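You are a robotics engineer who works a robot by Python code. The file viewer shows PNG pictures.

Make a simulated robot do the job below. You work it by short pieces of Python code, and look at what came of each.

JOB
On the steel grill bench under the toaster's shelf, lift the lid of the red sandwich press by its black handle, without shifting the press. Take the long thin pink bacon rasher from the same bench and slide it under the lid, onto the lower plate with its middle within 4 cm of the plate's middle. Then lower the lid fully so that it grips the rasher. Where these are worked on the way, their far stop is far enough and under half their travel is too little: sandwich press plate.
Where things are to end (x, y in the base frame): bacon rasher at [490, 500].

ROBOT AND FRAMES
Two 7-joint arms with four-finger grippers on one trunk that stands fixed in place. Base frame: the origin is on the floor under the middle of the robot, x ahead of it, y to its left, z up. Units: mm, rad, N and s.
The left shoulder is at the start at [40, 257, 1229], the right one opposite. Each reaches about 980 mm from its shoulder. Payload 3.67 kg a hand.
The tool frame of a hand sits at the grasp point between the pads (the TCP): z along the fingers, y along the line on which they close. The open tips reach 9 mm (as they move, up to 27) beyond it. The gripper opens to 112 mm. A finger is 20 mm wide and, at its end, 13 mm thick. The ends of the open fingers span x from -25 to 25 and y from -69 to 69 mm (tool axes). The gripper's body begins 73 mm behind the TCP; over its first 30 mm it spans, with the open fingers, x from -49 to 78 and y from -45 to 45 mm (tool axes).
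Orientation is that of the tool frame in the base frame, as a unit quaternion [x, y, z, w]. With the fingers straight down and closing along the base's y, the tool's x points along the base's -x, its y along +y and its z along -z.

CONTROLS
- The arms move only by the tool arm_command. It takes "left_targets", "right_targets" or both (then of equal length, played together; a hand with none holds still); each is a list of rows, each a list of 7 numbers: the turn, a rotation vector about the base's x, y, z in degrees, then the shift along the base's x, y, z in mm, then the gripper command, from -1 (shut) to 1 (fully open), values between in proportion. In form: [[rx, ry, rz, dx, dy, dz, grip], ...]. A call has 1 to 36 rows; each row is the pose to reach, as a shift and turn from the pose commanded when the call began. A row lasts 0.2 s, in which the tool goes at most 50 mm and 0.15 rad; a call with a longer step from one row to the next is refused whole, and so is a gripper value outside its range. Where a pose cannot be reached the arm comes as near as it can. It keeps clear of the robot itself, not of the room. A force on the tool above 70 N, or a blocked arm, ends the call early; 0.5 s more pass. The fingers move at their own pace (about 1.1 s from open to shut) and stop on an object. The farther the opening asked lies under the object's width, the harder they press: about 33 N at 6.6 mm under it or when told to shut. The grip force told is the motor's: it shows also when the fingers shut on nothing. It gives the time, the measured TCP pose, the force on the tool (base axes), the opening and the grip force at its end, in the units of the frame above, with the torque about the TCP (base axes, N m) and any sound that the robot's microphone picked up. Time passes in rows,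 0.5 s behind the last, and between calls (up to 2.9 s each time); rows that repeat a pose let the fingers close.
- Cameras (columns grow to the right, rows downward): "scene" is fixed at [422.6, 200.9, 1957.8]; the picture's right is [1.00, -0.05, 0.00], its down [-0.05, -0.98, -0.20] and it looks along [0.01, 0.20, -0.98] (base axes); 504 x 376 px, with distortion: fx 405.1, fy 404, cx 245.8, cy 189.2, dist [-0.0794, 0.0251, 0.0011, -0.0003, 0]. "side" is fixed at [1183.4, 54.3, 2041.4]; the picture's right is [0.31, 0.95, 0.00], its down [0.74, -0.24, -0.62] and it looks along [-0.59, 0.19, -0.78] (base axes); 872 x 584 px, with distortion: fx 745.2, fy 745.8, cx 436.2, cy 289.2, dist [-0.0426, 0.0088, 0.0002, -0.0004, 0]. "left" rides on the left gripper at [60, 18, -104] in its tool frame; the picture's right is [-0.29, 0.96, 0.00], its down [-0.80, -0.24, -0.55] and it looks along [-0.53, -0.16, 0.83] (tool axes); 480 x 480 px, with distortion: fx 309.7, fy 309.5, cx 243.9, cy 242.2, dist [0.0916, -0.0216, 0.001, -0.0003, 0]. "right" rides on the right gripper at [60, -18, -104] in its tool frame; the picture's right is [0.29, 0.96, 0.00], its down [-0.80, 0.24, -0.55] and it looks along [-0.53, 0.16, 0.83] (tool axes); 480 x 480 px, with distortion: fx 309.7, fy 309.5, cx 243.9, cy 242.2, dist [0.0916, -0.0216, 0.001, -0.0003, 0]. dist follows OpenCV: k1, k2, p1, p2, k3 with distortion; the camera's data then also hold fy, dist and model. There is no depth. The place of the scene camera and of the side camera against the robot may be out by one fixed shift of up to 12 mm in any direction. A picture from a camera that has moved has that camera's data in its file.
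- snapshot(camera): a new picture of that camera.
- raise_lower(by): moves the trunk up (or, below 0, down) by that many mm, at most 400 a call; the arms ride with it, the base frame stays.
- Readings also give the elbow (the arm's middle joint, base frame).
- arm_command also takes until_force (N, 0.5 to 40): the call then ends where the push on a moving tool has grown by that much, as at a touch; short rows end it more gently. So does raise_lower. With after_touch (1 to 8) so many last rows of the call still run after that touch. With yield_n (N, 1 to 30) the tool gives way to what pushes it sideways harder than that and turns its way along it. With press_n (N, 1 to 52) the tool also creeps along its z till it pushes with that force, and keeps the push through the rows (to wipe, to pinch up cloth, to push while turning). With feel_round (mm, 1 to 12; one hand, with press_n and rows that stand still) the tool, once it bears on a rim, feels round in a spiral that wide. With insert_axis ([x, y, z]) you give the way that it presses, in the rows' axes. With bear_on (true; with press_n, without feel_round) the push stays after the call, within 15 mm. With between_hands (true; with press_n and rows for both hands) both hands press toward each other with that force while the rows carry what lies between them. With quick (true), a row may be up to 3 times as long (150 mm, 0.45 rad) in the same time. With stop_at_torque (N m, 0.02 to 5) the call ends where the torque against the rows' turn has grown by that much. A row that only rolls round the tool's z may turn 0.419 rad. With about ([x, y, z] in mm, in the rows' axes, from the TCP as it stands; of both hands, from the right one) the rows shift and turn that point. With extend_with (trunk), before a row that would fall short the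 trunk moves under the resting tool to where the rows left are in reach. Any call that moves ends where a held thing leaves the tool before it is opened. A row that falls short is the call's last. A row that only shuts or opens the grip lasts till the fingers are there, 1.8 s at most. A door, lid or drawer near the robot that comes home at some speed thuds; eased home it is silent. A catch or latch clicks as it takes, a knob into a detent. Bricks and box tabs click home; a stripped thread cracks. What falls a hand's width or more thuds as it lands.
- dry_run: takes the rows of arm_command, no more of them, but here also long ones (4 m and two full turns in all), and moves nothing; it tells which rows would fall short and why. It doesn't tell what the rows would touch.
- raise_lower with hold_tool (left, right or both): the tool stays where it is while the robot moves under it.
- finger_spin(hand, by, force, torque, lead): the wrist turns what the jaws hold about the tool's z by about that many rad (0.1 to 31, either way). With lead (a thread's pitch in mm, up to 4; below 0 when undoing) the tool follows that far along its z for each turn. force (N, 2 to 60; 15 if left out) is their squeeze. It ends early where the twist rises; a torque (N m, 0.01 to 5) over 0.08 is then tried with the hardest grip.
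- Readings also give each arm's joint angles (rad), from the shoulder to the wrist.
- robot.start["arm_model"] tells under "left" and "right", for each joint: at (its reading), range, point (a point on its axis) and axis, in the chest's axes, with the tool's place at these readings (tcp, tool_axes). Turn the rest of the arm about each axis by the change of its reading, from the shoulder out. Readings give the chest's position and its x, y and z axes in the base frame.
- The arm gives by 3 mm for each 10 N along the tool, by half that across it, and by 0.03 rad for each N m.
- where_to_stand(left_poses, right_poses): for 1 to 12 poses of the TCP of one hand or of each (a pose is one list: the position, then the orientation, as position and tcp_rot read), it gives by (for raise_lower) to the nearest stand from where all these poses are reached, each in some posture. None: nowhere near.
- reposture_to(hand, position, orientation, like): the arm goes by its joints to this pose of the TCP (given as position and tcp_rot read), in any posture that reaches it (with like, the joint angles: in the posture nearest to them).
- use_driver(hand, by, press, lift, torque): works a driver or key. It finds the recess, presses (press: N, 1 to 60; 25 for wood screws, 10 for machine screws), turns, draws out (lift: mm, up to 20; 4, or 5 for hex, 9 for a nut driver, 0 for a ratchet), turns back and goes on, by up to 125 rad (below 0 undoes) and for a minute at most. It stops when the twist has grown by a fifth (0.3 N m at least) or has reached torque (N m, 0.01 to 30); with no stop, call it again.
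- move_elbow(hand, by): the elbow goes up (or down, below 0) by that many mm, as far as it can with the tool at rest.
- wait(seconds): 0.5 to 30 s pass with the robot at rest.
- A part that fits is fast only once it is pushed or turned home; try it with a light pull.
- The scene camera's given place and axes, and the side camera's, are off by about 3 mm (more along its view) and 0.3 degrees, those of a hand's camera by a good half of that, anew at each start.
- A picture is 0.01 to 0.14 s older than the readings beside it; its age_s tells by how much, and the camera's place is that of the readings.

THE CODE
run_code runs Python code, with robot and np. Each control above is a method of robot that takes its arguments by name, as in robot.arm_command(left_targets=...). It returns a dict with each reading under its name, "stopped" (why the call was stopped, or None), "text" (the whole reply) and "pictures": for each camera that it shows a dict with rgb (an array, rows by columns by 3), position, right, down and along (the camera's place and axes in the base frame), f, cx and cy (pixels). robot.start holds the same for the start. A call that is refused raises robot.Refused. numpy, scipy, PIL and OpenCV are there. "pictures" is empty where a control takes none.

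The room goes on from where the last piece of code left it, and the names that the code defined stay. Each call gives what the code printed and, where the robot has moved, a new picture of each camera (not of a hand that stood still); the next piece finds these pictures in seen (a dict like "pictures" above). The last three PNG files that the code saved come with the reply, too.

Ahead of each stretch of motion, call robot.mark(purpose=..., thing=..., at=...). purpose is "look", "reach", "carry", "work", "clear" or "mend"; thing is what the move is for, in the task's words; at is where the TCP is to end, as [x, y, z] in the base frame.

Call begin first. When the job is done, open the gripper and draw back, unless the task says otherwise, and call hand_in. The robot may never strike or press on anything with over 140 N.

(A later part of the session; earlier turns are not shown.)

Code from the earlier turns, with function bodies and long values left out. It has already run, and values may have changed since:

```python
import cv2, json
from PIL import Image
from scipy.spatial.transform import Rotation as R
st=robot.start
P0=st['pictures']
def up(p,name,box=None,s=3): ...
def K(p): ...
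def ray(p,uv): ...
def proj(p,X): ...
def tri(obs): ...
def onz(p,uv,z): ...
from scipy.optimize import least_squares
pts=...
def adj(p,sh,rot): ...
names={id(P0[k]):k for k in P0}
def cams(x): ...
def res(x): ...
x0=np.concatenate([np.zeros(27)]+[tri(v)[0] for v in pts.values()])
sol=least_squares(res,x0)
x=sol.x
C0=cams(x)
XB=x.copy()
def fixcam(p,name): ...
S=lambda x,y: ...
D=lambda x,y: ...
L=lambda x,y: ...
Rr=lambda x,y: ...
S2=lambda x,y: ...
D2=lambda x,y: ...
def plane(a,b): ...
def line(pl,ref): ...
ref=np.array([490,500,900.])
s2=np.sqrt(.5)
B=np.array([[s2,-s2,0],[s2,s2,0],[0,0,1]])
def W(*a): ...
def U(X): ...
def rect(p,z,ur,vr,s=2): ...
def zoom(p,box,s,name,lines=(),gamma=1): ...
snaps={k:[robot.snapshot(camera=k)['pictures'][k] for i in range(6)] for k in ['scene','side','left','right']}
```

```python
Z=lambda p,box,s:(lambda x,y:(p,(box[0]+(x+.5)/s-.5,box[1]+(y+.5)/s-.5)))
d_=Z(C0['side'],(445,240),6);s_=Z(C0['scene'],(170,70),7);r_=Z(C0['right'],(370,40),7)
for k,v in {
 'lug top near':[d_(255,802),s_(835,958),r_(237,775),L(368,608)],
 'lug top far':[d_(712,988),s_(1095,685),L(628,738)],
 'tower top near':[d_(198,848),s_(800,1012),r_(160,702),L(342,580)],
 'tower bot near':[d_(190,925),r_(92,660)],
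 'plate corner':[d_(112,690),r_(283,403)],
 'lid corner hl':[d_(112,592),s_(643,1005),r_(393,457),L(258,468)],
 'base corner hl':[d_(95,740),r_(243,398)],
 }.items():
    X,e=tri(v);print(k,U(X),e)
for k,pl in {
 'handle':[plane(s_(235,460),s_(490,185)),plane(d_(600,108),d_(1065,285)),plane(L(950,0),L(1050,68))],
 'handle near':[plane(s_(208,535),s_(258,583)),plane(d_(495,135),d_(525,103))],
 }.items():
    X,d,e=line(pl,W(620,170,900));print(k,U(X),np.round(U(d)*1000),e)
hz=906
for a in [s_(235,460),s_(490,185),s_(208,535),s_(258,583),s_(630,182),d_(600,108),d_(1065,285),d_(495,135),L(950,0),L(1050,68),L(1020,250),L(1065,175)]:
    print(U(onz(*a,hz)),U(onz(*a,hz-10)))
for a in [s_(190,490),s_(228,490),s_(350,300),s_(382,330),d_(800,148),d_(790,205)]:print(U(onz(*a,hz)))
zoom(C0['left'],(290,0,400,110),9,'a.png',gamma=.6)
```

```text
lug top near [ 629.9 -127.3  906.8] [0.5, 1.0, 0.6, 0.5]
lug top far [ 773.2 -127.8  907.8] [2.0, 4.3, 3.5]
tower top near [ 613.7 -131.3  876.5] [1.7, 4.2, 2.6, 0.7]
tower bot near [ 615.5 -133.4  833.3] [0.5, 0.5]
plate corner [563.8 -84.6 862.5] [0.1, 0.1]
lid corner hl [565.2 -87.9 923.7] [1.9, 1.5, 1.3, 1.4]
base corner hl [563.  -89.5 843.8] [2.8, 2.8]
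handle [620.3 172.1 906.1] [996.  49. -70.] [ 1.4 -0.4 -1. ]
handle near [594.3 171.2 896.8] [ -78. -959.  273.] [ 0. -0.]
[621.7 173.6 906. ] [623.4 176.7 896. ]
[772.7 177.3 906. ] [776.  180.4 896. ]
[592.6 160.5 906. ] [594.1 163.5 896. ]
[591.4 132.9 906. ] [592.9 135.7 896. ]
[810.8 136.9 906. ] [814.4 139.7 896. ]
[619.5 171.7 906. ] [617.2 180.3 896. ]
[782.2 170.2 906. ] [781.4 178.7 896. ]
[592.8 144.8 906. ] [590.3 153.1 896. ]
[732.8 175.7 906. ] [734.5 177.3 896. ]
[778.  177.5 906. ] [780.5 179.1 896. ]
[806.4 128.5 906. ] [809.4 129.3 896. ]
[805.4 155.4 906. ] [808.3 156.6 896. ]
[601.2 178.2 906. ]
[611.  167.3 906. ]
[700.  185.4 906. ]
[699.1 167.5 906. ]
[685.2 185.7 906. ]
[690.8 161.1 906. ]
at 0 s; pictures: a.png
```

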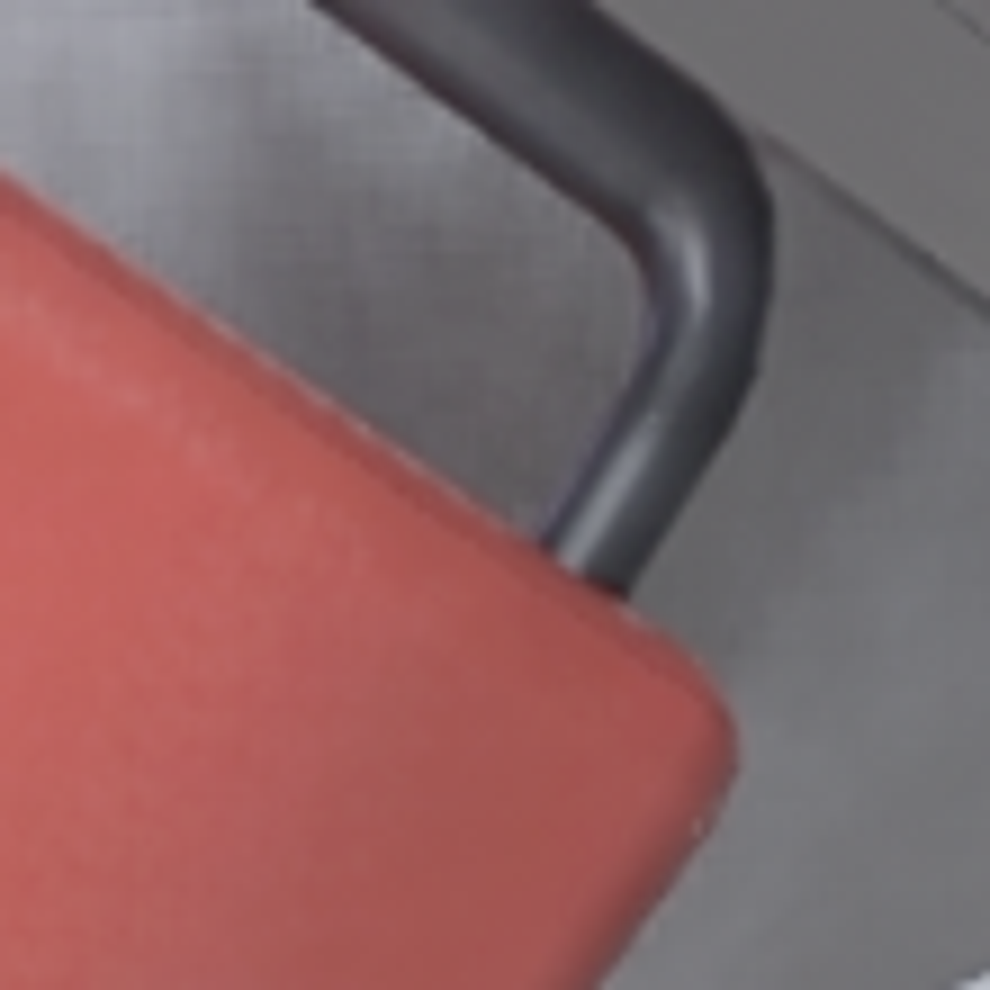

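```python
AM=st['arm_model']
CH=np.array(st['chest position']);CA=np.array(st['chest axes']).T
def fk(h,q,dz=0):
    m=AM[h];Rm=np.eye(3);t=np.zeros(3);pts=[]
    for i in range(7):
        p=np.array(m['point'][i]);a=np.array(m['axis'][i]);a=a/np.linalg.norm(a)
        pts.append(Rm@p+t)
        Ri=R.from_rotvec(a*(q[i]-m['at'][i])).as_matrix()
        t=Rm@(p-Ri@p)+t;Rm=Rm@Ri
    o=CH+[0,0,dz]
    return CA@(Rm@np.array(m['tcp'])+t)+o,CA@Rm@np.array(m['tool_axes']).T,np.array(pts)@CA.T+o
print(fk('left',st['left_joint angles'])[:2],fk('right',st['right_joint angles'])[:2])
def ik(h,p,Rm,q0,dz=0):
    rg=np.array(AM[h]['range']);q0=np.clip(q0,rg[:,0]+.02,rg[:,1]-.02)
    def f(q):
        a,b,_=fk(h,q,dz)
        return np.concatenate([(a-p)/100,3*R.from_matrix(b@Rm.T).as_rotvec(),.02*(q-q0),.02*((q-rg.mean(1))/(np.ptp(rg,axis=1)/2))**5])
    s=least_squares(f,q0,bounds=(rg[:,0],rg[:,1]));r=f(s.x)
    return s.x,np.linalg.norm(r[:3])*100,np.degrees(np.linalg.norm(r[3:6])/3)
uh,vh,zh=B[:,0],B[:,1],B[:,2]
Rdown=np.stack([-uh,vh,-zh],1)
def ori(a,b):
    # a: lean of the hand toward the robot (deg, about the closing axis); b: roll about the hinge direction (+ = lid opening way)
    return R.from_rotvec(uh*np.radians(b)).as_matrix()@R.from_rotvec(-vh*np.radians(a)).as_matrix()@Rdown
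print(U(ori(30,-30)[:,2])*100)
def grip_pts(w):
    pts=[]
    def box(x,y,z,n=5):
        g=np.stack(np.meshgrid(np.linspace(*x,n),np.linspace(*y,n),np.linspace(*z,n)),-1).reshape(-1,3);pts.append(g)
    tip=9+18*np.sqrt(max(0,1-(w/112)**2))
    for s in(1,-1):
        box((-25,25),(s*w/2,s*(w/2+13)),(tip-30,tip))
        box((-25,25),(s*w/2,s*(w/2+22)),(tip-55,tip-30))
        box((-25,25),(s*20,s*max(45,w/4+30)),(-73,tip-55))
    box((-49,49),(-45,45),(-165,-73),7);box((49,85),(-35,35),(-130,-73));box((-45,45),(-45,45),(-260,-165))
    return np.concatenate(pts)
OBS={'cab':((645,1200),(229,900),(0,1028)),'white':((452,1200),(233,900),(0,880)),'bench':((528,1200),(-1200,205),(0,815)),
 'shelf':((810,1200),(-1200,215),(1212,1246))}
LID=((553,848),(-98,118),(880,937))
def bd(P,b):
    b=np.array(b,float);d=np.maximum(b[:,0]-P,P-b[:,1]);return (np.linalg.norm(np.maximum(d,0),axis=1)+np.minimum(d.max(1),0)).min()
def clear(p,Rm,w,obs=OBS):
    P=U(grip_pts(w)@Rm.T+p);return {k:round(bd(P,b)) for k,b in obs.items()}
HG=np.array([-116,888.]);BAR=np.array([178,897.])
def onarc(u,vz,th,HG=HG):
    c,s=np.cos(np.radians(th)),np.sin(np.radians(th));d=np.array(vz)-HG
    return W(u,HG[0]+c*d[0]-s*d[1],HG[1]+s*d[0]+c*d[1])
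np.set_printoptions(precision=2)
for a,b,u in [(25,-25,638),(25,-35,635),(30,-40,638),(35,-30,642),(15,-15,635)]:
    print('a,b,u',a,b,u,clear(W(u,*BAR),ori(a,b),48,{**OBS,'lid':LID}))
    for dz in (0,-150):
        q=np.array(st['left_joint angles'])
        for t in np.linspace(0,1,6)[1:]:
            q,e1,e2=ik('left',(1-t)*np.array(st['left_position'])+t*W(u,*BAR),R.from_rotvec(t*R.from_matrix(ori(a,b)@R.from_quat(st['left_tcp_rot']).as_matrix().T).as_rotvec()).as_matrix()@R.from_quat(st['left_tcp_rot']).as_matrix(),q,dz*t)
        for th in range(0,106,15):
            q,e1,e2=ik('left',onarc(u,BAR,th),ori(a,b+th),q,dz)
            if th in(0,45,75,105):print('  ',dz,th,q,round(e1),round(e2),U(fk('left',q,dz)[2][3]).round())
```

```text
(array([ 441.6,  482.1, 1394.4]), array([[-1., -0.,  0.],
       [-0.,  1.,  0.],
       [-0.,  0., -1.]])) (array([ 500.4,   47.9, 1371.9]), array([[-1.,  0.,  0.],
       [ 0.,  1.,  0.],
       [-0.,  0., -1.]]))
[ 50.  -43.3 -75. ]
a,b,u 25 -25 638 {'cab': -7, 'white': 11, 'bench': 36, 'shelf': 243, 'lid': 12}
   0 0 [ 0.99  2.21 -1.67  2.26  1.26 -0.31  1.13] 0 0 [ 313.  477. 1327.]
   0 45 [ 0.85  1.72 -0.71  2.31  1.24 -1.86  1.26] 0 0 [ 454.  407. 1266.]
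   0 75 [-0.58  2.5   0.52  1.89  1.69 -1.91  1.29] 0 0 [ 480.  163. 1455.]
   0 105 [-0.89  2.57  0.73  1.71  1.4  -2.01  1.  ] 91 22 [ 512.   97. 1401.]
   -150 0 [ 1.29  2.42 -1.44  2.35  1.69 -0.78  0.82] 0 0 [ 228.  499. 1148.]
   -150 45 [ 0.35  2.24 -0.05  2.14  1.76 -1.65  1.11] 0 0 [ 375.  380. 1293.]
   -150 75 [-0.35  2.57  0.51  1.76  1.76 -2.01  1.01] 7 2 [ 428.  188. 1353.]
   -150 105 [-0.63  2.57  0.7   1.71  1.35 -2.01  0.72] 104 26 [ 474.  136. 1311.]
a,b,u 25 -35 635 {'cab': -4, 'white': 9, 'bench': 33, 'shelf': 251, 'lid': 10}
   0 0 [ 1.04  2.24 -1.77  2.22  1.94 -0.17  0.46] 0 0 [ 300.  483. 1319.]
   0 45 [ 0.89  1.88 -0.75  2.34  1.35 -1.61  1.29] 0 0 [ 416.  432. 1299.]
   0 75 [-0.49  2.45  0.49  1.94  1.72 -1.8   1.34] 0 0 [ 472.  194. 1461.]
   0 105 [-0.91  2.57  0.79  1.68  1.48 -2.01  1.12] 72 18 [ 513.   95. 1399.]
   -150 0 [ 1.35  2.47 -1.53  2.33  1.9  -0.68  0.63] 0 0 [ 207.  502. 1135.]
   -150 45 [ 0.52  2.18 -0.16  2.16  1.78 -1.59  1.13] 0 0 [ 366.  410. 1264.]
   -150 75 [-0.31  2.53  0.53  1.75  1.82 -1.96  1.08] 0 0 [ 426.  206. 1352.]
   -150 105 [-0.63  2.57  0.75  1.68  1.48 -2.01  0.86] 90 22 [ 474.  135. 1311.]
a,b,u 30 -40 638 {'cab': -3, 'white': 7, 'bench': 32, 'shelf': 266, 'lid': 10}
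   0 0 [ 1.22  2.28 -1.93  2.22  1.97 -0.11  0.37] 0 0 [ 275.  496. 1287.]
   0 45 [ 1.21  1.89 -1.05  2.4   1.25 -1.55  1.3 ] 0 0 [ 400.  448. 1272.]
   0 75 [ 2.41  0.99 -2.27  2.02  1.43 -2.01  1.37] 0 0 [ 520.  240. 1373.]
   0 105 [ 2.24  0.17 -2.56  1.4   1.74 -2.01  1.09] 0 0 [ 447.  -22. 1423.]
   -150 0 [ 1.34  2.51 -1.59  2.35  1.93 -0.52  0.6 ] 0 0 [ 193.  501. 1138.]
   -150 45 [ 0.68  2.12 -0.26  2.22  1.69 -1.55  1.17] 0 0 [ 364.  430. 1235.]
   -150 75 [-0.25  2.49  0.52  1.82  1.78 -1.87  1.12] 0 0 [ 421.  228. 1351.]
   -150 105 [-0.65  2.57  0.8   1.67  1.45 -2.01  0.89] 73 18 [ 476.  131. 1309.]
a,b,u 35 -30 642 {'cab': -4, 'white': 10, 'bench': 33, 'shelf': 268, 'lid': 10}
   0 0 [ 1.37  2.3  -1.99  2.3   0.8  -0.33  1.39] 0 0 [ 259.  502. 1256.]
   0 45 [ 1.26  1.79 -1.12  2.42  1.07 -1.74  1.28] 0 0 [ 429.  430. 1256.]
   0 75 [ 2.47  0.86 -2.42  2.02  1.4  -2.    1.33] 0 0 [ 510.  211. 1405.]
   0 105 [ 2.23  0.17 -2.57  1.47  1.61 -2.01  1.01] 4 4 [ 447.  -23. 1420.]
   -150 0 [ 1.33  2.49 -1.54  2.43  1.48 -0.57  0.97] 0 0 [ 200.  501. 1141.]
   -150 45 [ 0.53  2.16 -0.16  2.26  1.58 -1.6   1.17] 0 0 [ 370.  412. 1257.]
   -150 75 [-0.29  2.52  0.54  1.86  1.65 -1.93  1.06] 0 0 [ 425.  211. 1352.]
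   -150 105 [-0.65  2.57  0.77  1.72  1.28 -2.01  0.72] 77 19 [ 477.  131. 1308.]
a,b,u 15 -15 635 {'cab': -14, 'white': 12, 'bench': 43, 'shelf': 205, 'lid': 15}
   0 0 [ 0.7   2.16 -1.36  2.22  1.55 -0.5   0.97] 0 0 [ 356.  446. 1361.]
   0 45 [-0.04  2.21 -0.05  2.17  1.68 -1.58  1.28] 0 0 [ 439.  324. 1436.]
   0 75 [-0.66  2.57  0.49  1.77  1.8  -2.01  1.23] 10 2 [ 484.  133. 1450.]
   0 105 [-0.87  2.57  0.64  1.7   1.47 -2.01  0.99] 124 31 [ 511.  101. 1404.]
   -150 0 [ 1.12  2.31 -1.25  2.27  1.78 -0.99  0.81] 0 0 [ 275.  485. 1181.]
   -150 45 [ 0.12  2.35  0.05  2.01  1.89 -1.77  1.05] 0 0 [ 388.  330. 1327.]
   -150 75 [-0.35  2.57  0.43  1.76  1.8  -2.01  0.97] 42 10 [ 430.  189. 1352.]
   -150 105 [-0.61  2.57  0.61  1.71  1.33 -2.01  0.65] 138 35 [ 473.  140. 1313.]
at 0 s; pictures: none, as the robot has not moved
```

```python
for a in (25,35,45):
  for b in (-30,-40,-50):
    for u in (622,628):
        print(a,b,u,clear(W(u,*BAR),ori(a,b),48,{**OBS,'lid':LID}))
cur={h:[np.array(st[h+'_position']),R.from_quat(st[h+'_tcp_rot']).as_matrix()] for h in('left','right')}
def rows(h,poses):
    p0,R0=cur[h]
    return [[*np.degrees(R.from_matrix(Rm@R0.T).as_rotvec()),*(p-p0),g] for p,Rm,g in poses]
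G=lambda w:w/56-1
for a,b,u in [(30,-40,628),(40,-45,628),(25,-45,625)]:
    ps=[(W(u,*BAR)-ori(a,b)[:,2]*90,ori(a,b),0),(W(u,*BAR),ori(a,b),0)]+[(onarc(u,BAR,t),ori(a,b+t),-1) for t in range(5,106,5)]
    r=robot.dry_run(left_targets=rows('left',ps));print(r['text'])
```

```text
25 -30 622 {'cab': 4, 'white': 10, 'bench': 35, 'shelf': 258, 'lid': 11}
25 -30 628 {'cab': 1, 'white': 10, 'bench': 35, 'shelf': 253, 'lid': 11}
25 -40 622 {'cab': 6, 'white': 7, 'bench': 33, 'shelf': 267, 'lid': 10}
25 -40 628 {'cab': 2, 'white': 7, 'bench': 33, 'shelf': 262, 'lid': 10}
25 -50 622 {'cab': 8, 'white': 2, 'bench': 32, 'shelf': 279, 'lid': 11}
25 -50 628 {'cab': 2, 'white': 2, 'bench': 32, 'shelf': 274, 'lid': 11}
35 -30 622 {'cab': 6, 'white': 10, 'bench': 33, 'shelf': 284, 'lid': 10}
35 -30 628 {'cab': 2, 'white': 10, 'bench': 33, 'shelf': 279, 'lid': 10}
35 -40 622 {'cab': 7, 'white': 7, 'bench': 31, 'shelf': 288, 'lid': 9}
35 -40 628 {'cab': 3, 'white': 7, 'bench': 31, 'shelf': 283, 'lid': 9}
35 -50 622 {'cab': 9, 'white': 2, 'bench': 31, 'shelf': 294, 'lid': 9}
35 -50 628 {'cab': 5, 'white': 2, 'bench': 31, 'shelf': 290, 'lid': 9}
45 -30 622 {'cab': 9, 'white': 10, 'bench': 33, 'shelf': 299, 'lid': 10}
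45 -30 628 {'cab': 3, 'white': 10, 'bench': 33, 'shelf': 295, 'lid': 10}
45 -40 622 {'cab': 9, 'white': 7, 'bench': 31, 'shelf': 301, 'lid': 9}
45 -40 628 {'cab': 3, 'white': 7, 'bench': 31, 'shelf': 297, 'lid': 9}
45 -50 622 {'cab': 10, 'white': 3, 'bench': 31, 'shelf': 304, 'lid': 9}
45 -50 628 {'cab': 6, 'white': 3, 'bench': 31, 'shelf': 300, 'lid': 9}
left hand would fall short: row 1, 14 (row 1: joint 2 at its end (1 is at the shoulder); short by 98.0 mm and 0.244 rad; another posture of the arm reaches the last pose; with extend_with the robot looks for a place from which the rows are in reach)
left hand would fall short: row 1, 2, 6, 7, 8, 9, 10, 11, 12, 13, 14, 15, 16, 17, 18, 19, 20, 21 (row 1: joint 2 at its end (1 is at the shoulder); short by 146.0 mm and 0.419 rad; another posture of the arm reaches the last pose; with extend_with the robot looks for a place from which the rows are in reach)
left hand would fall short: row 21, 22, 23 (row 21: joint 2, 6 at its end (1 is at the shoulder); short by 20.0 mm and 0.07 rad; another posture of the arm reaches the last pose; with extend_with the robot looks for a place from which the rows are in reach)
at 0 s; pictures: scene, side
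```

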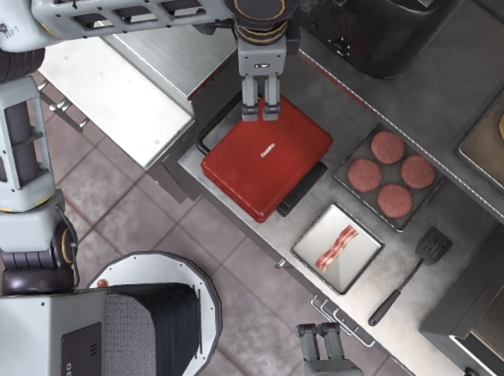

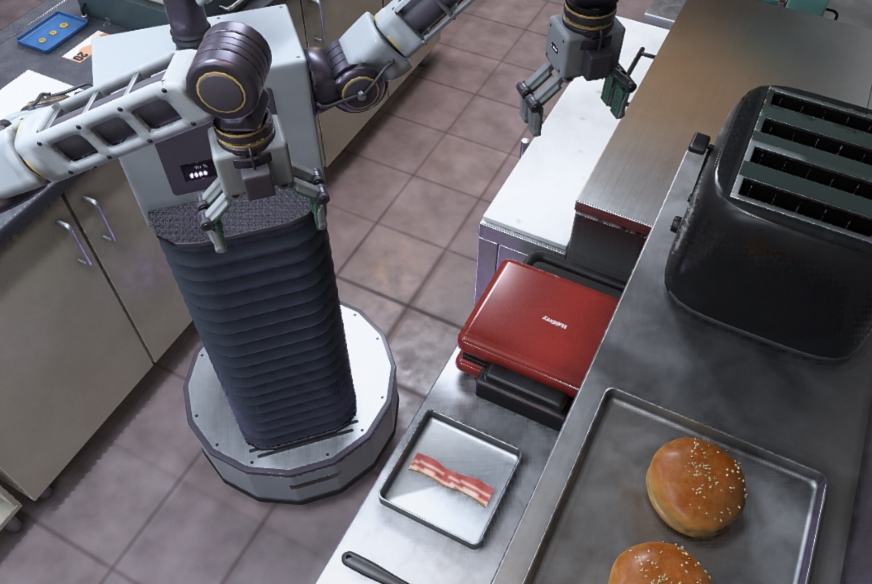

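```python
def boxlines(p,Rm,x,y,z):
    c=np.array([[i,j,k] for i in x for j in y for k in z],float)
    E=[(0,1),(2,3),(4,5),(6,7),(0,2),(1,3),(4,6),(5,7),(0,4),(1,5),(2,6),(3,7)]
    P=U(c@Rm.T+p);return [[P[a],P[b]] for a,b in E]
def gl(h):
    p,Rm=cur[h];ls=boxlines(p,Rm,(-30,30),(-45,45),(-150,-73))+boxlines(p,Rm,(-49,-30),(-22,22),(-120,-80))
    for s in(1,-1): ls+=boxlines(p,Rm,(-25,25),(56*s,69*s),(-30,9))
    return ls
zoom(C0['side'],(500,0,670,150),7,'a.png',gl('left'),gamma=.7)
zoom(C0['side'],(180,110,350,270),7,'b.png',gl('right'),gamma=.7)
zoom(C0['scene'],(180,0,320,130),8,'c.png',gl('left'),gamma=.7)
```

```text
at 0 s; pictures: a.png, b.png, c.png
```

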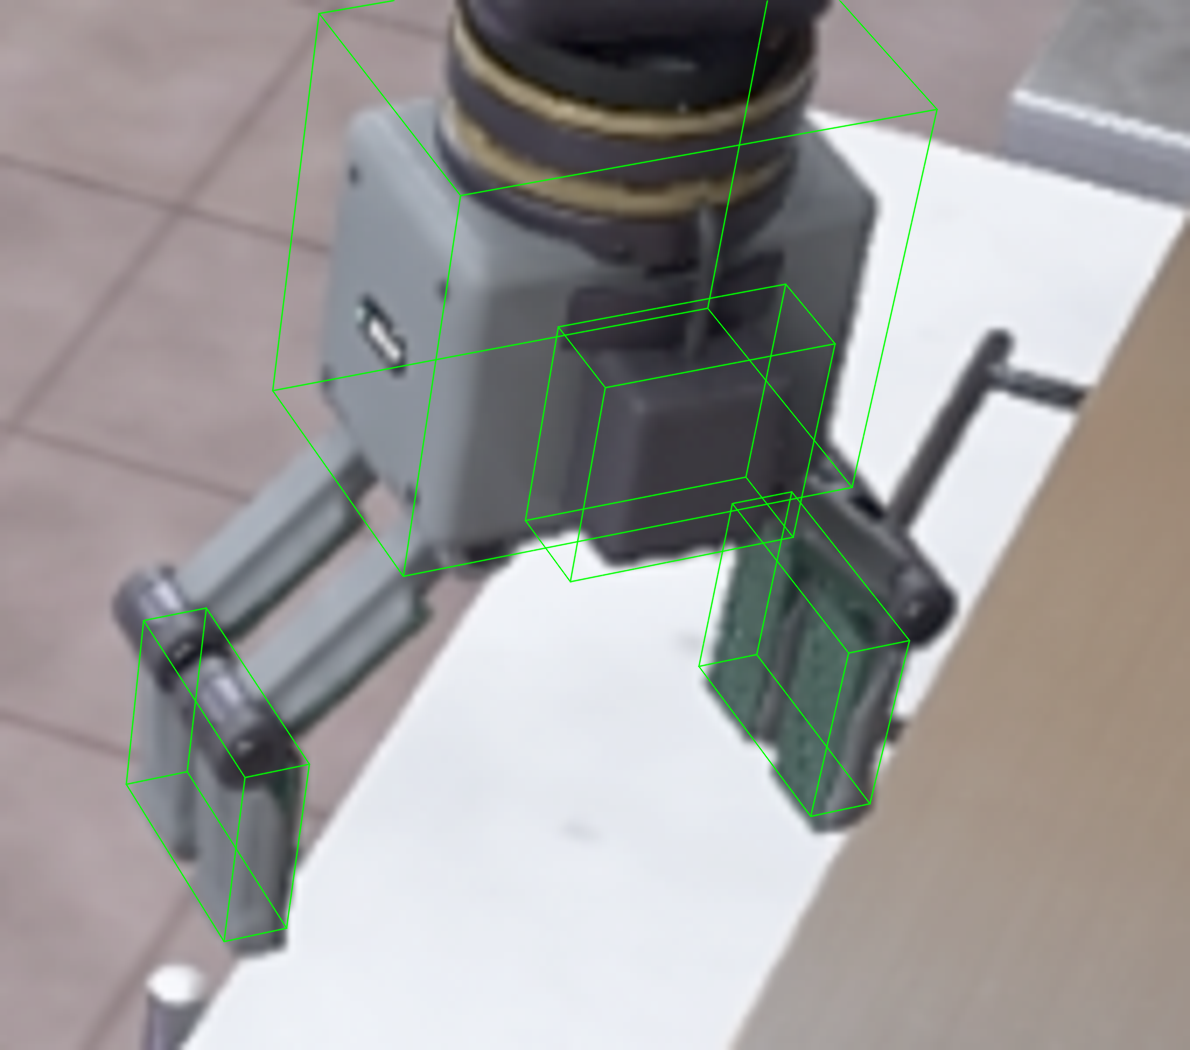

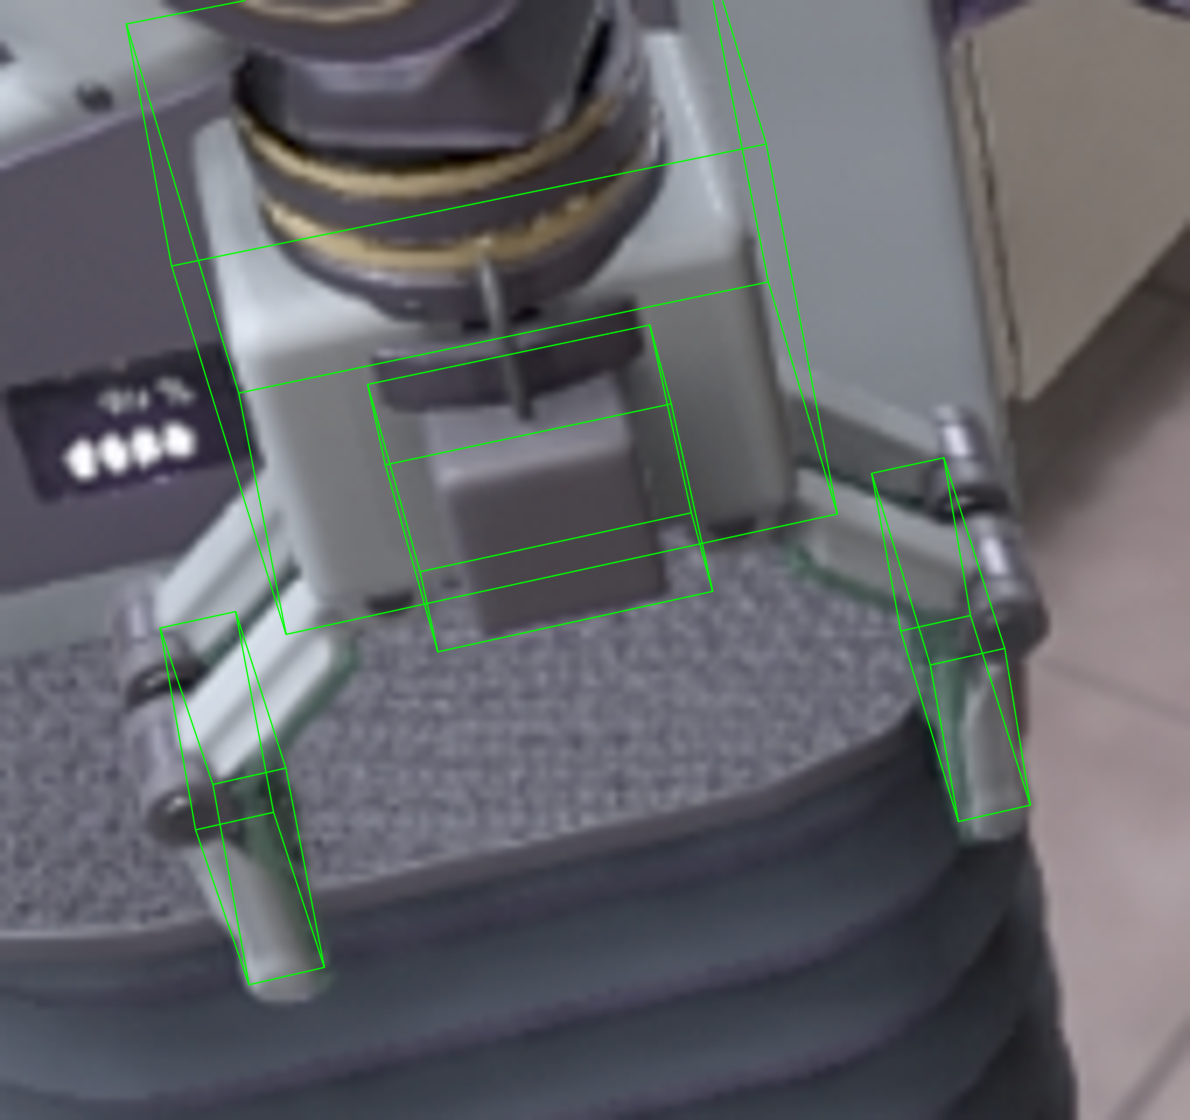

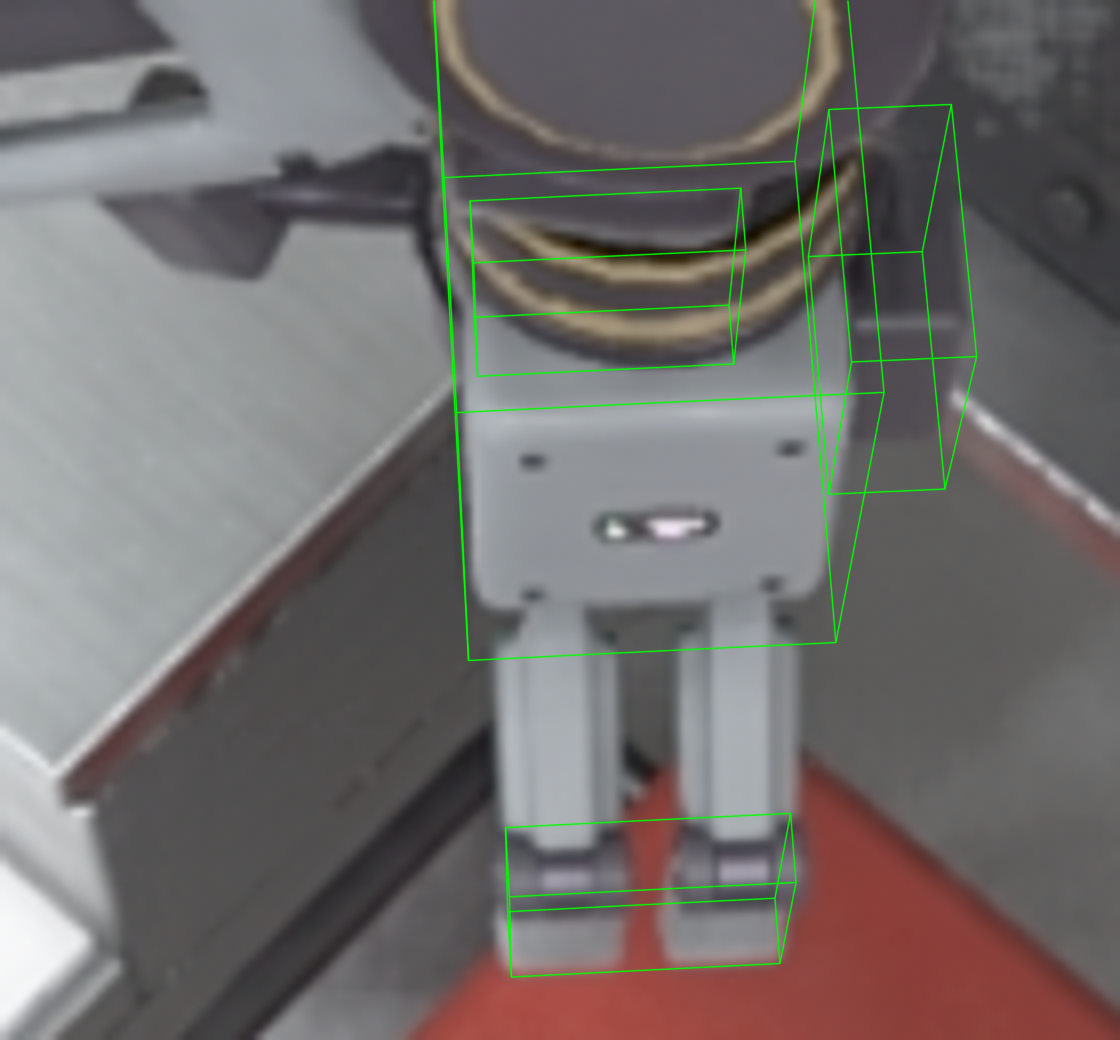

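```python
def tipz(w): 
    return -33+np.sqrt(60**2-(w/2+13-26)**2)   # ~9 open, 27 at most
print([round(tipz(w),1) for w in (112,80,50,35,20,0)])
def grip_pts(w,parts='all'):
    pts=[]
    def box(x,y,z,n=5):
        g=np.stack(np.meshgrid(np.linspace(*x,n),np.linspace(*y,n),np.linspace(*z,n)),-1).reshape(-1,3);pts.append(g)
    tip=tipz(w);kz=tip-39
    for s in(1,-1):
        box((-25,25),(s*w/2,s*(w/2+13)),(tip-39,tip),9)
        box((-26,26),(s*(w/2+6),s*(w/2+20)),(kz-7,kz+7))
        for t in np.linspace(0,1,7):
            y=26+(w/2+13-26)*t;z=-72+(kz+72)*t
            box((-25,25),(s*(y-8),s*(y+7)),(z-3,z+3),3)
    box((-30,30),(-42,42),(-130,-73),9);box((-49,-30),(-20,20),(-125,-76));box((30,85),(-35,35),(-125,-85));box((-35,35),(-35,35),(-165,-130));box((-48,48),(-48,48),(-270,-165))
    return np.concatenate(pts)
ang=np.radians(np.linspace(0,90,10))
side=np.array([[593,v,897] for v in np.linspace(117,156,10)]+[[615-22*np.cos(t),156+22*np.sin(t),897] for t in ang[:6]])
def sideclear(p,Rm,w):
    P=U(grip_pts(w)@Rm.T+p);return round(np.linalg.norm(P[:,None]-side[None],axis=2).min()-7.5)
for a in (20,28,36):
  for b in (-25,-35,-45):
    for u in (630,636):
        print(a,b,u,clear(W(u,*BAR),ori(a,b),42,{**OBS,'lid':LID}),sideclear(W(u,*BAR),ori(a,b),42),sideclear(W(u,*BAR),ori(a,b),19))
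```

```text
[np.float64(8.8), np.float64(20.6), np.float64(25.8), np.float64(26.8), np.float64(26.9), np.float64(25.6)]
20 -25 630 {'cab': -4, 'white': 16, 'bench': 37, 'shelf': 230, 'lid': 15} 6 -2
20 -25 636 {'cab': -7, 'white': 16, 'bench': 37, 'shelf': 225, 'lid': 15} 11 3
20 -35 630 {'cab': -5, 'white': 14, 'bench': 35, 'shelf': 240, 'lid': 13} 7 -1
20 -35 636 {'cab': -11, 'white': 14, 'bench': 35, 'shelf': 235, 'lid': 13} 11 3
20 -45 630 {'cab': -5, 'white': 10, 'bench': 34, 'shelf': 254, 'lid': 12} 9 -1
20 -45 636 {'cab': -11, 'white': 10, 'bench': 34, 'shelf': 250, 'lid': 12} 12 4
28 -25 630 {'cab': 2, 'white': 16, 'bench': 36, 'shelf': 258, 'lid': 14} 5 -2
28 -25 636 {'cab': 1, 'white': 16, 'bench': 36, 'shelf': 252, 'lid': 14} 9 1
28 -35 630 {'cab': 1, 'white': 14, 'bench': 34, 'shelf': 263, 'lid': 12} 6 -2
28 -35 636 {'cab': -1, 'white': 14, 'bench': 34, 'shelf': 258, 'lid': 12} 10 2
28 -45 630 {'cab': 2, 'white': 10, 'bench': 33, 'shelf': 274, 'lid': 11} 8 -1
28 -45 636 {'cab': -1, 'white': 10, 'bench': 33, 'shelf': 269, 'lid': 11} 11 2
36 -25 630 {'cab': 3, 'white': 16, 'bench': 35, 'shelf': 280, 'lid': 14} 3 -2
36 -25 636 {'cab': 1, 'white': 16, 'bench': 35, 'shelf': 275, 'lid': 14} 8 2
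36 -35 630 {'cab': 3, 'white': 14, 'bench': 33, 'shelf': 285, 'lid': 11} 5 -2
36 -35 636 {'cab': 0, 'white': 14, 'bench': 33, 'shelf': 280, 'lid': 11} 10 2
36 -45 630 {'cab': 4, 'white': 10, 'bench': 32, 'shelf': 294, 'lid': 10} 7 -1
36 -45 636 {'cab': 0, 'white': 10, 'bench': 32, 'shelf': 289, 'lid': 10} 11 2
at 0 s; pictures: none, as the robot has not moved
```

```python
OBS['white']=((452,1200),(236,900),(0,876));OBS['cab']=((645,1200),(230,900),(0,1028))
out=[]
gp36=grip_pts(36);gp19=grip_pts(19)
for a in (20,28,36,44,52):
  for b in (0,-10,-20,-30,-40,-50,-60):
    best=None
    Rm=ori(a,b)
    for u in range(614,670,3):
      for dep in (0,5,10):
        p=W(u,*BAR)-Rm[:,2]*dep
        P=U(gp36@Rm.T+p);P2=U(gp19@Rm.T+p)
        c={k:bd(P,bb) for k,bb in {**OBS,'lid':LID}.items()}
        sc=np.linalg.norm(P2[:,None]-side[None],axis=2).min()-7.5
        m=min(min(c.values()),sc+6)
        if best is None or m>best[0]:best=(round(m,1),u,dep,{k:round(v) for k,v in c.items() if v<20},round(sc,1))
    print(a,b,best)
```

```text
20 0 (np.float64(10.8), 641, 10, {'cab': 11}, np.float64(6.0))
20 -10 (np.float64(7.2), 635, 10, {'cab': 8}, np.float64(1.2))
20 -20 (np.float64(1.5), 626, 10, {'cab': 2}, np.float64(-4.5))
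20 -30 (np.float64(2.4), 626, 10, {'cab': 2}, np.float64(-3.5))
20 -40 (np.float64(2.4), 626, 10, {'cab': 2, 'white': 20}, np.float64(-2.5))
20 -50 (np.float64(2.8), 623, 5, {'cab': 4, 'white': 15, 'lid': 18}, np.float64(-3.2))
20 -60 (np.float64(4.1), 623, 10, {'cab': 5, 'white': 10}, np.float64(-1.9))
28 0 (np.float64(14.0), 647, 10, {'cab': 14}, np.float64(8.8))
28 -10 (np.float64(8.9), 638, 0, {'cab': 9}, np.float64(2.9))
28 -20 (np.float64(4.5), 635, 5, {'cab': 4}, np.float64(0.4))
28 -30 (np.float64(3.9), 632, 0, {'cab': 4, 'lid': 15}, np.float64(-1.2))
28 -40 (np.float64(4.5), 629, 0, {'cab': 5, 'white': 20, 'lid': 14}, np.float64(-1.5))
28 -50 (np.float64(5.3), 629, 0, {'cab': 6, 'white': 15, 'lid': 13}, np.float64(-0.7))
28 -60 (np.float64(6.0), 629, 0, {'cab': 7, 'white': 10, 'lid': 14}, np.float64(-0.0))
36 0 (np.float64(14.0), 647, 0, {'cab': 14, 'lid': 18}, np.float64(8.5))
36 -10 (np.float64(9.2), 641, 0, {'cab': 9}, np.float64(5.3))
36 -20 (np.float64(5.8), 635, 0, {'cab': 6, 'lid': 20}, np.float64(1.3))
36 -30 (np.float64(4.9), 632, 0, {'cab': 5, 'lid': 15}, np.float64(-0.8))
36 -40 (np.float64(4.6), 632, 5, {'cab': 5, 'white': 20, 'lid': 15}, np.float64(-1.4))
36 -50 (np.float64(5.2), 632, 10, {'cab': 5, 'white': 15, 'lid': 18}, np.float64(-0.5))
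36 -60 (np.float64(6.4), 632, 5, {'cab': 7, 'white': 7, 'lid': 17}, np.float64(0.4))
44 0 (np.float64(14.0), 653, 0, {'cab': 14, 'lid': 18}, np.float64(8.9))
44 -10 (np.float64(9.0), 647, 0, {'cab': 9}, np.float64(6.2))
44 -20 (np.float64(6.0), 635, 0, {'cab': 7, 'lid': 19}, np.float64(-0.0))
44 -30 (np.float64(5.6), 632, 0, {'cab': 6, 'lid': 15}, np.float64(-0.4))
44 -40 (np.float64(6.3), 632, 0, {'cab': 6, 'white': 19, 'lid': 13}, np.float64(1.1))
44 -50 (np.float64(7.3), 632, 0, {'cab': 7, 'white': 11, 'lid': 12}, np.float64(1.6))
44 -60 (np.float64(5.6), 638, 0, {'cab': 6, 'white': 6, 'lid': 13}, np.float64(5.9))
52 0 (np.float64(14.0), 662, 0, {'cab': 14, 'lid': 18}, np.float64(9.2))
52 -10 (np.float64(9.0), 650, 0, {'cab': 9, 'lid': 20}, np.float64(3.7))
52 -20 (np.float64(6.0), 641, 10, {'cab': 6}, np.float64(0.0))
52 -30 (np.float64(5.2), 635, 0, {'cab': 6, 'lid': 15}, np.float64(-0.8))
52 -40 (np.float64(6.1), 635, 0, {'cab': 6, 'white': 16, 'lid': 13}, np.float64(0.7))
52 -50 (np.float64(7.5), 632, 0, {'cab': 9, 'white': 11, 'lid': 12}, np.float64(1.5))
52 -60 (np.float64(5.2), 641, 10, {'cab': 6, 'white': 5, 'lid': 18}, np.float64(2.7))
at 0 s; pictures: none, as the robot has not moved
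```

```python
from scipy.spatial.transform import Slerp
from scipy.interpolate import PchipInterpolator
def slerp(R0,R1,t): return R.from_rotvec(t*R.from_matrix(R1@R0.T).as_rotvec()).as_matrix()@R0
def ease(n,ramp=.25):
    t=(np.arange(200)+.5)/200;v=np.minimum(1,np.minimum(t,1-t)/ramp+.12);s=np.concatenate([[0],np.cumsum(v)]);s/=s[-1]
    return np.interp(np.arange(1,n+1)/n,np.linspace(0,1,201),s)
def path(h,way,g0,vmax=44,wmax=.13,n=None,ramp=.25):
    # way: list of (p,R,g); smooth curve through them, eased, cut into rows
    ps=[cur[h][0]]+[w[0] for w in way];Rs=[cur[h][1]]+[w[1] for w in way];gs=[g0]+[w[2] for w in way]
    d=[max(np.linalg.norm(ps[i+1]-ps[i])/vmax,R.from_matrix(Rs[i+1]@Rs[i].T).magnitude()/wmax,1e-3) for i in range(len(way))]
    s=np.concatenate([[0],np.cumsum(d)])
    fp=PchipInterpolator(s,np.array(ps));fr=PchipInterpolator(s,np.array([R.from_matrix(r@Rs[0].T).as_rotvec() for r in Rs]))
    m=n or max(2,int(np.ceil(s[-1])))
    while True:
        t=ease(m,ramp)*s[-1]
        out=[(fp(x),R.from_rotvec(fr(x)).as_matrix()@Rs[0],float(np.interp(x,s,gs))) for x in t]
        al=[(ps[0],Rs[0],0)]+out
        if n or all(np.linalg.norm(b[0]-a[0])<=vmax*1.08 and R.from_matrix(b[1]@a[1].T).magnitude()<=wmax*1.1 for a,b in zip(al,al[1:])):return out
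        m+=1
for a,b,u in [(30,-25,634),(26,-25,634),(34,-25,634),(30,-35,631),(30,-15,637)]:
    Rg=ori(a,b);pg=W(u,*BAR)
    ps=path('left',[(pg-Rg[:,2]*85,Rg,G(36))],1)
    n=len(ps)
    ps+=[(pg,Rg,G(36))]+[(onarc(u,BAR,t),ori(a,b+t),-1) for t in range(6,103,6)]
    r=robot.dry_run(left_targets=rows('left',ps));print(a,b,u,'n',n,'theta=6*(row-%d)'%(n+1),r['text'])
```

```text
30 -25 634 n 13 theta=6*(row-14) left hand would fall short: row 28, 29, 30, 31 (row 28: joint 2, 6 at its end (1 is at the shoulder); short by 13.0 mm and 0.052 rad; another posture of the arm reaches the last pose; with extend_with the robot looks for a place from which the rows are in reach)
26 -25 634 n 13 theta=6*(row-14) left hand would fall short: row 28, 29, 30, 31 (row 28: joint 2, 6 at its end (1 is at the shoulder); short by 18.0 mm and 0.07 rad; the last pose is in reach with the trunk moved by -50.0 mm; with extend_with the robot looks for a place from which the rows are in reach)
34 -25 634 n 13 theta=6*(row-14) left hand would fall short: row 11, 28, 29, 30, 31 (row 11: joint 2, 4 at its end (1 is at the shoulder); short by 10.0 mm and 0.035 rad; another posture of the arm reaches the last pose; with extend_with the robot looks for a place from which the rows are in reach)
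30 -35 631 n 13 theta=6*(row-14) left hand would fall short: row 11, 12, 13, 29, 30, 31 (row 11: joint 2 at its end (1 is at the shoulder); short by 36.0 mm and 0.087 rad; the last pose is in reach with the trunk moved by 50.0 mm; with extend_with the robot looks for a place from which the rows are in reach)
30 -15 637 n 13 theta=6*(row-14) left hand would fall short: row 27, 28, 29, 30, 31 (row 27: joint 2, 6 at its end (1 is at the shoulder); short by 10.0 mm and 0.035 rad; another posture of the arm reaches the last pose; with extend_with the robot looks for a place from which the rows are in reach)
at 0 s; pictures: scene, side
```

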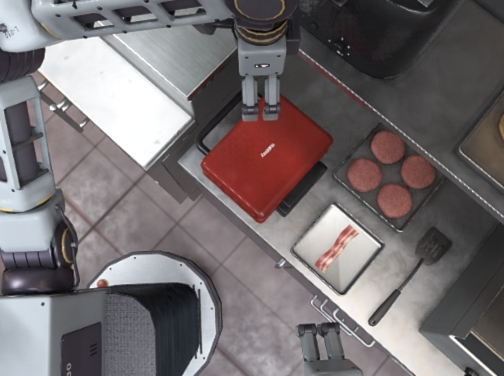

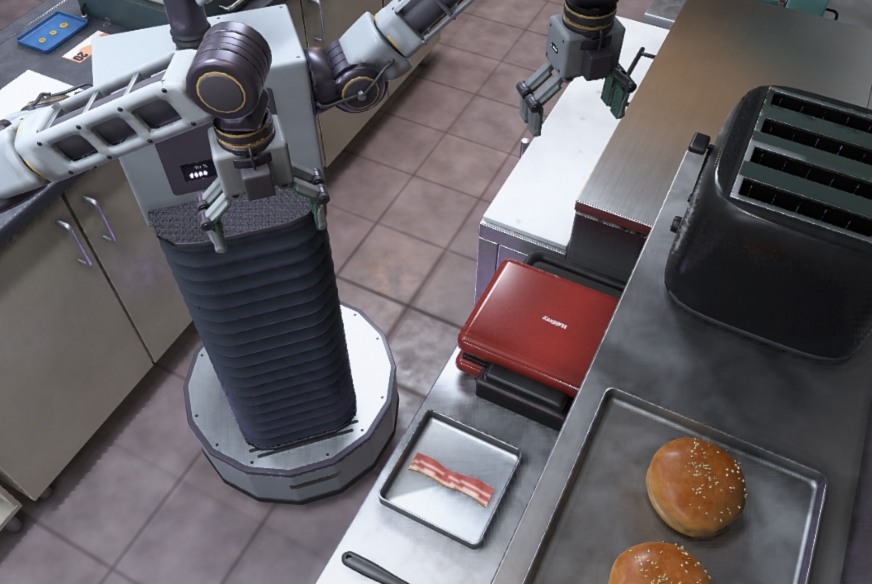

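```python
LOG=[]
def go(h,poses,show=True,**kw):
    r=robot.arm_command(**{h+'_targets':rows(h,poses)},**kw)
    LOG.append(r)
    if r['stopped'] is None and not any(k in kw for k in('yield_n','press_n')):
        cur[h]=[np.array(poses[-1][0]),np.array(poses[-1][1])]
        m=meas(r,h)
        print('err',U(m[0]-cur[h][0]),np.degrees(U(R.from_matrix(m[1]@cur[h][1].T).as_rotvec())))
    else: cur[h]=meas(r,h)
    if show: rep(r,h)
    return r
def meas(r,h): return [np.array(r[h+'_position']),R.from_quat(r[h+'_tcp_rot']).as_matrix()]
def rep(r,h):
    print('stopped',r['stopped'],'t',r['t'],'uvz',U(r[h+'_position']),'F',U(r[h+'_ft_force']),'T',U(r[h+'_ft_torque']),'w',r[h+'_grip_width'],r[h+'_grasp_force'],'q',r[h+'_joint angles'],'elbow',U(r[h+'_elbow']).round(),'chest',r.get('chest position'))
    ex=[l for l in r['text'].split('\n') if not l.startswith(('left_','right_','t:','chest','trunk'))]
    if ex:print(ex)
Rg=ori(30,-25);pg=W(634,*BAR)
ps=path('left',[(W(615,150,1130),ori(14,-12),G(60)),(pg-Rg[:,2]*85,Rg,G(38))],1)
print(len(ps),[min(clear(p,Rm,(g+1)*56,{**OBS,'lid':LID}).values()) for p,Rm,g in ps])
d=robot.dry_run(left_targets=rows('left',ps));print(d['text'])
if 'short' not in d['text']:
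    robot.mark(purpose='reach',thing='black handle of the sandwich press',at=list(pg))
    r=go('left',ps)
```

```text
16 [155, 145, 134, 127, 129, 138, 149, 138, 104, 71, 39, 20, 16, 16, 18, 18]
every row is in reach
err [-2.62  1.75  1.18] [ 0.35 -0.03  0.24]
stopped None t 4.6 uvz [588.88 210.86 964.9 ] F [-0.    0.28 -0.9 ] T [-0.01  0.01  0.03] w 37.5 0.1 q [1.101, 2.557, -1.688, 2.475, 1.396, -0.367, 0.915] elbow [ 193.  484. 1350.] chest [3.2, 1.4, 1226.2]
["left joints allow a turn about the tool's z of: [6.283, -2.094]"]
at 5 s; pictures: scene, left, side
```

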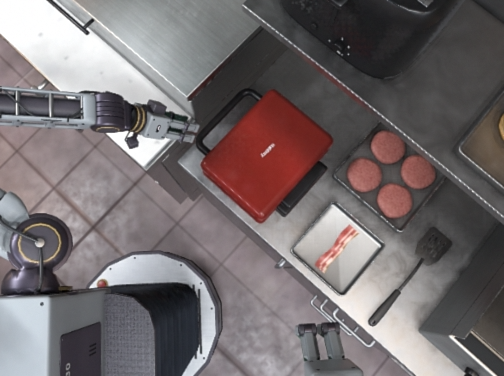

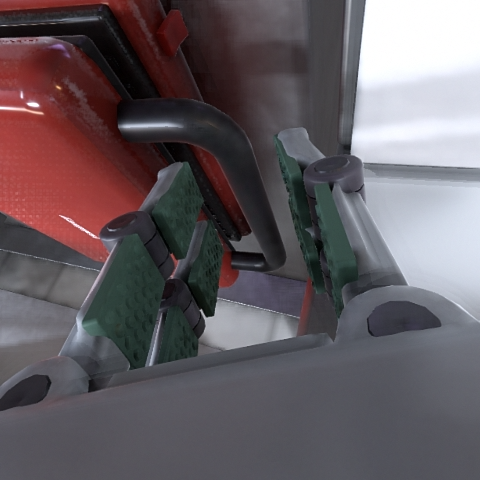

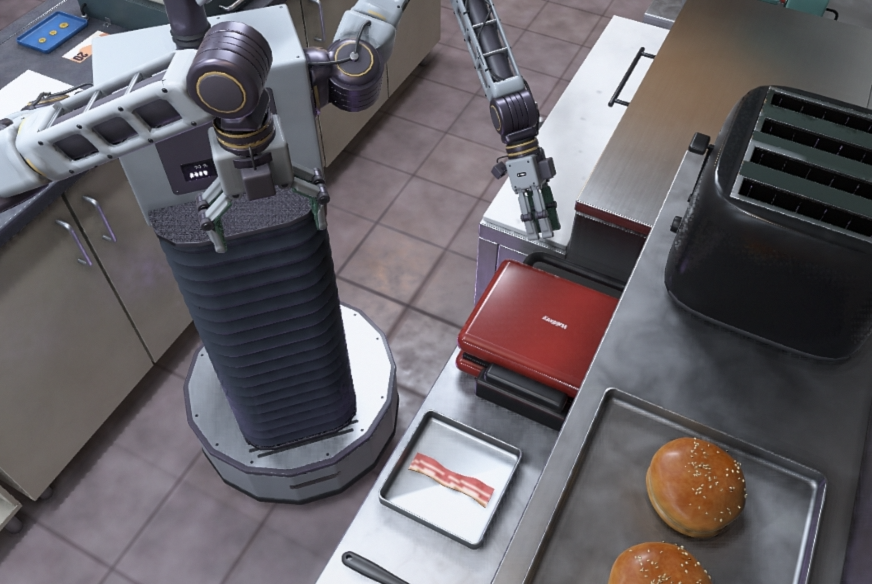

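```python
L1=robot.snapshot(camera='left')['pictures']['left']
print(U(L1['position']))
hl=[[593,117,897]]+[[615-22*np.cos(t),156+22*np.sin(t),897] for t in ang]+[[787+22*np.sin(t),156+22*np.cos(t),897] for t in ang]+[[809,117,897]]
lines=[hl,[[645,230,1028],[645,230,860]],[[645,230,876],[900,230,876]],[[452,236,876],[645,236,876]],[[528,205,815],[900,205,815]]]
zoom(L1,(0,0,480,360),3,'a.png',lines,gamma=.7)
zoom(L1,(90,70,310,290),5,'b.png',gamma=.7)
```

```text
[ 483.73  251.66 1012.3 ]
at 5 s; pictures: a.png, b.png
```

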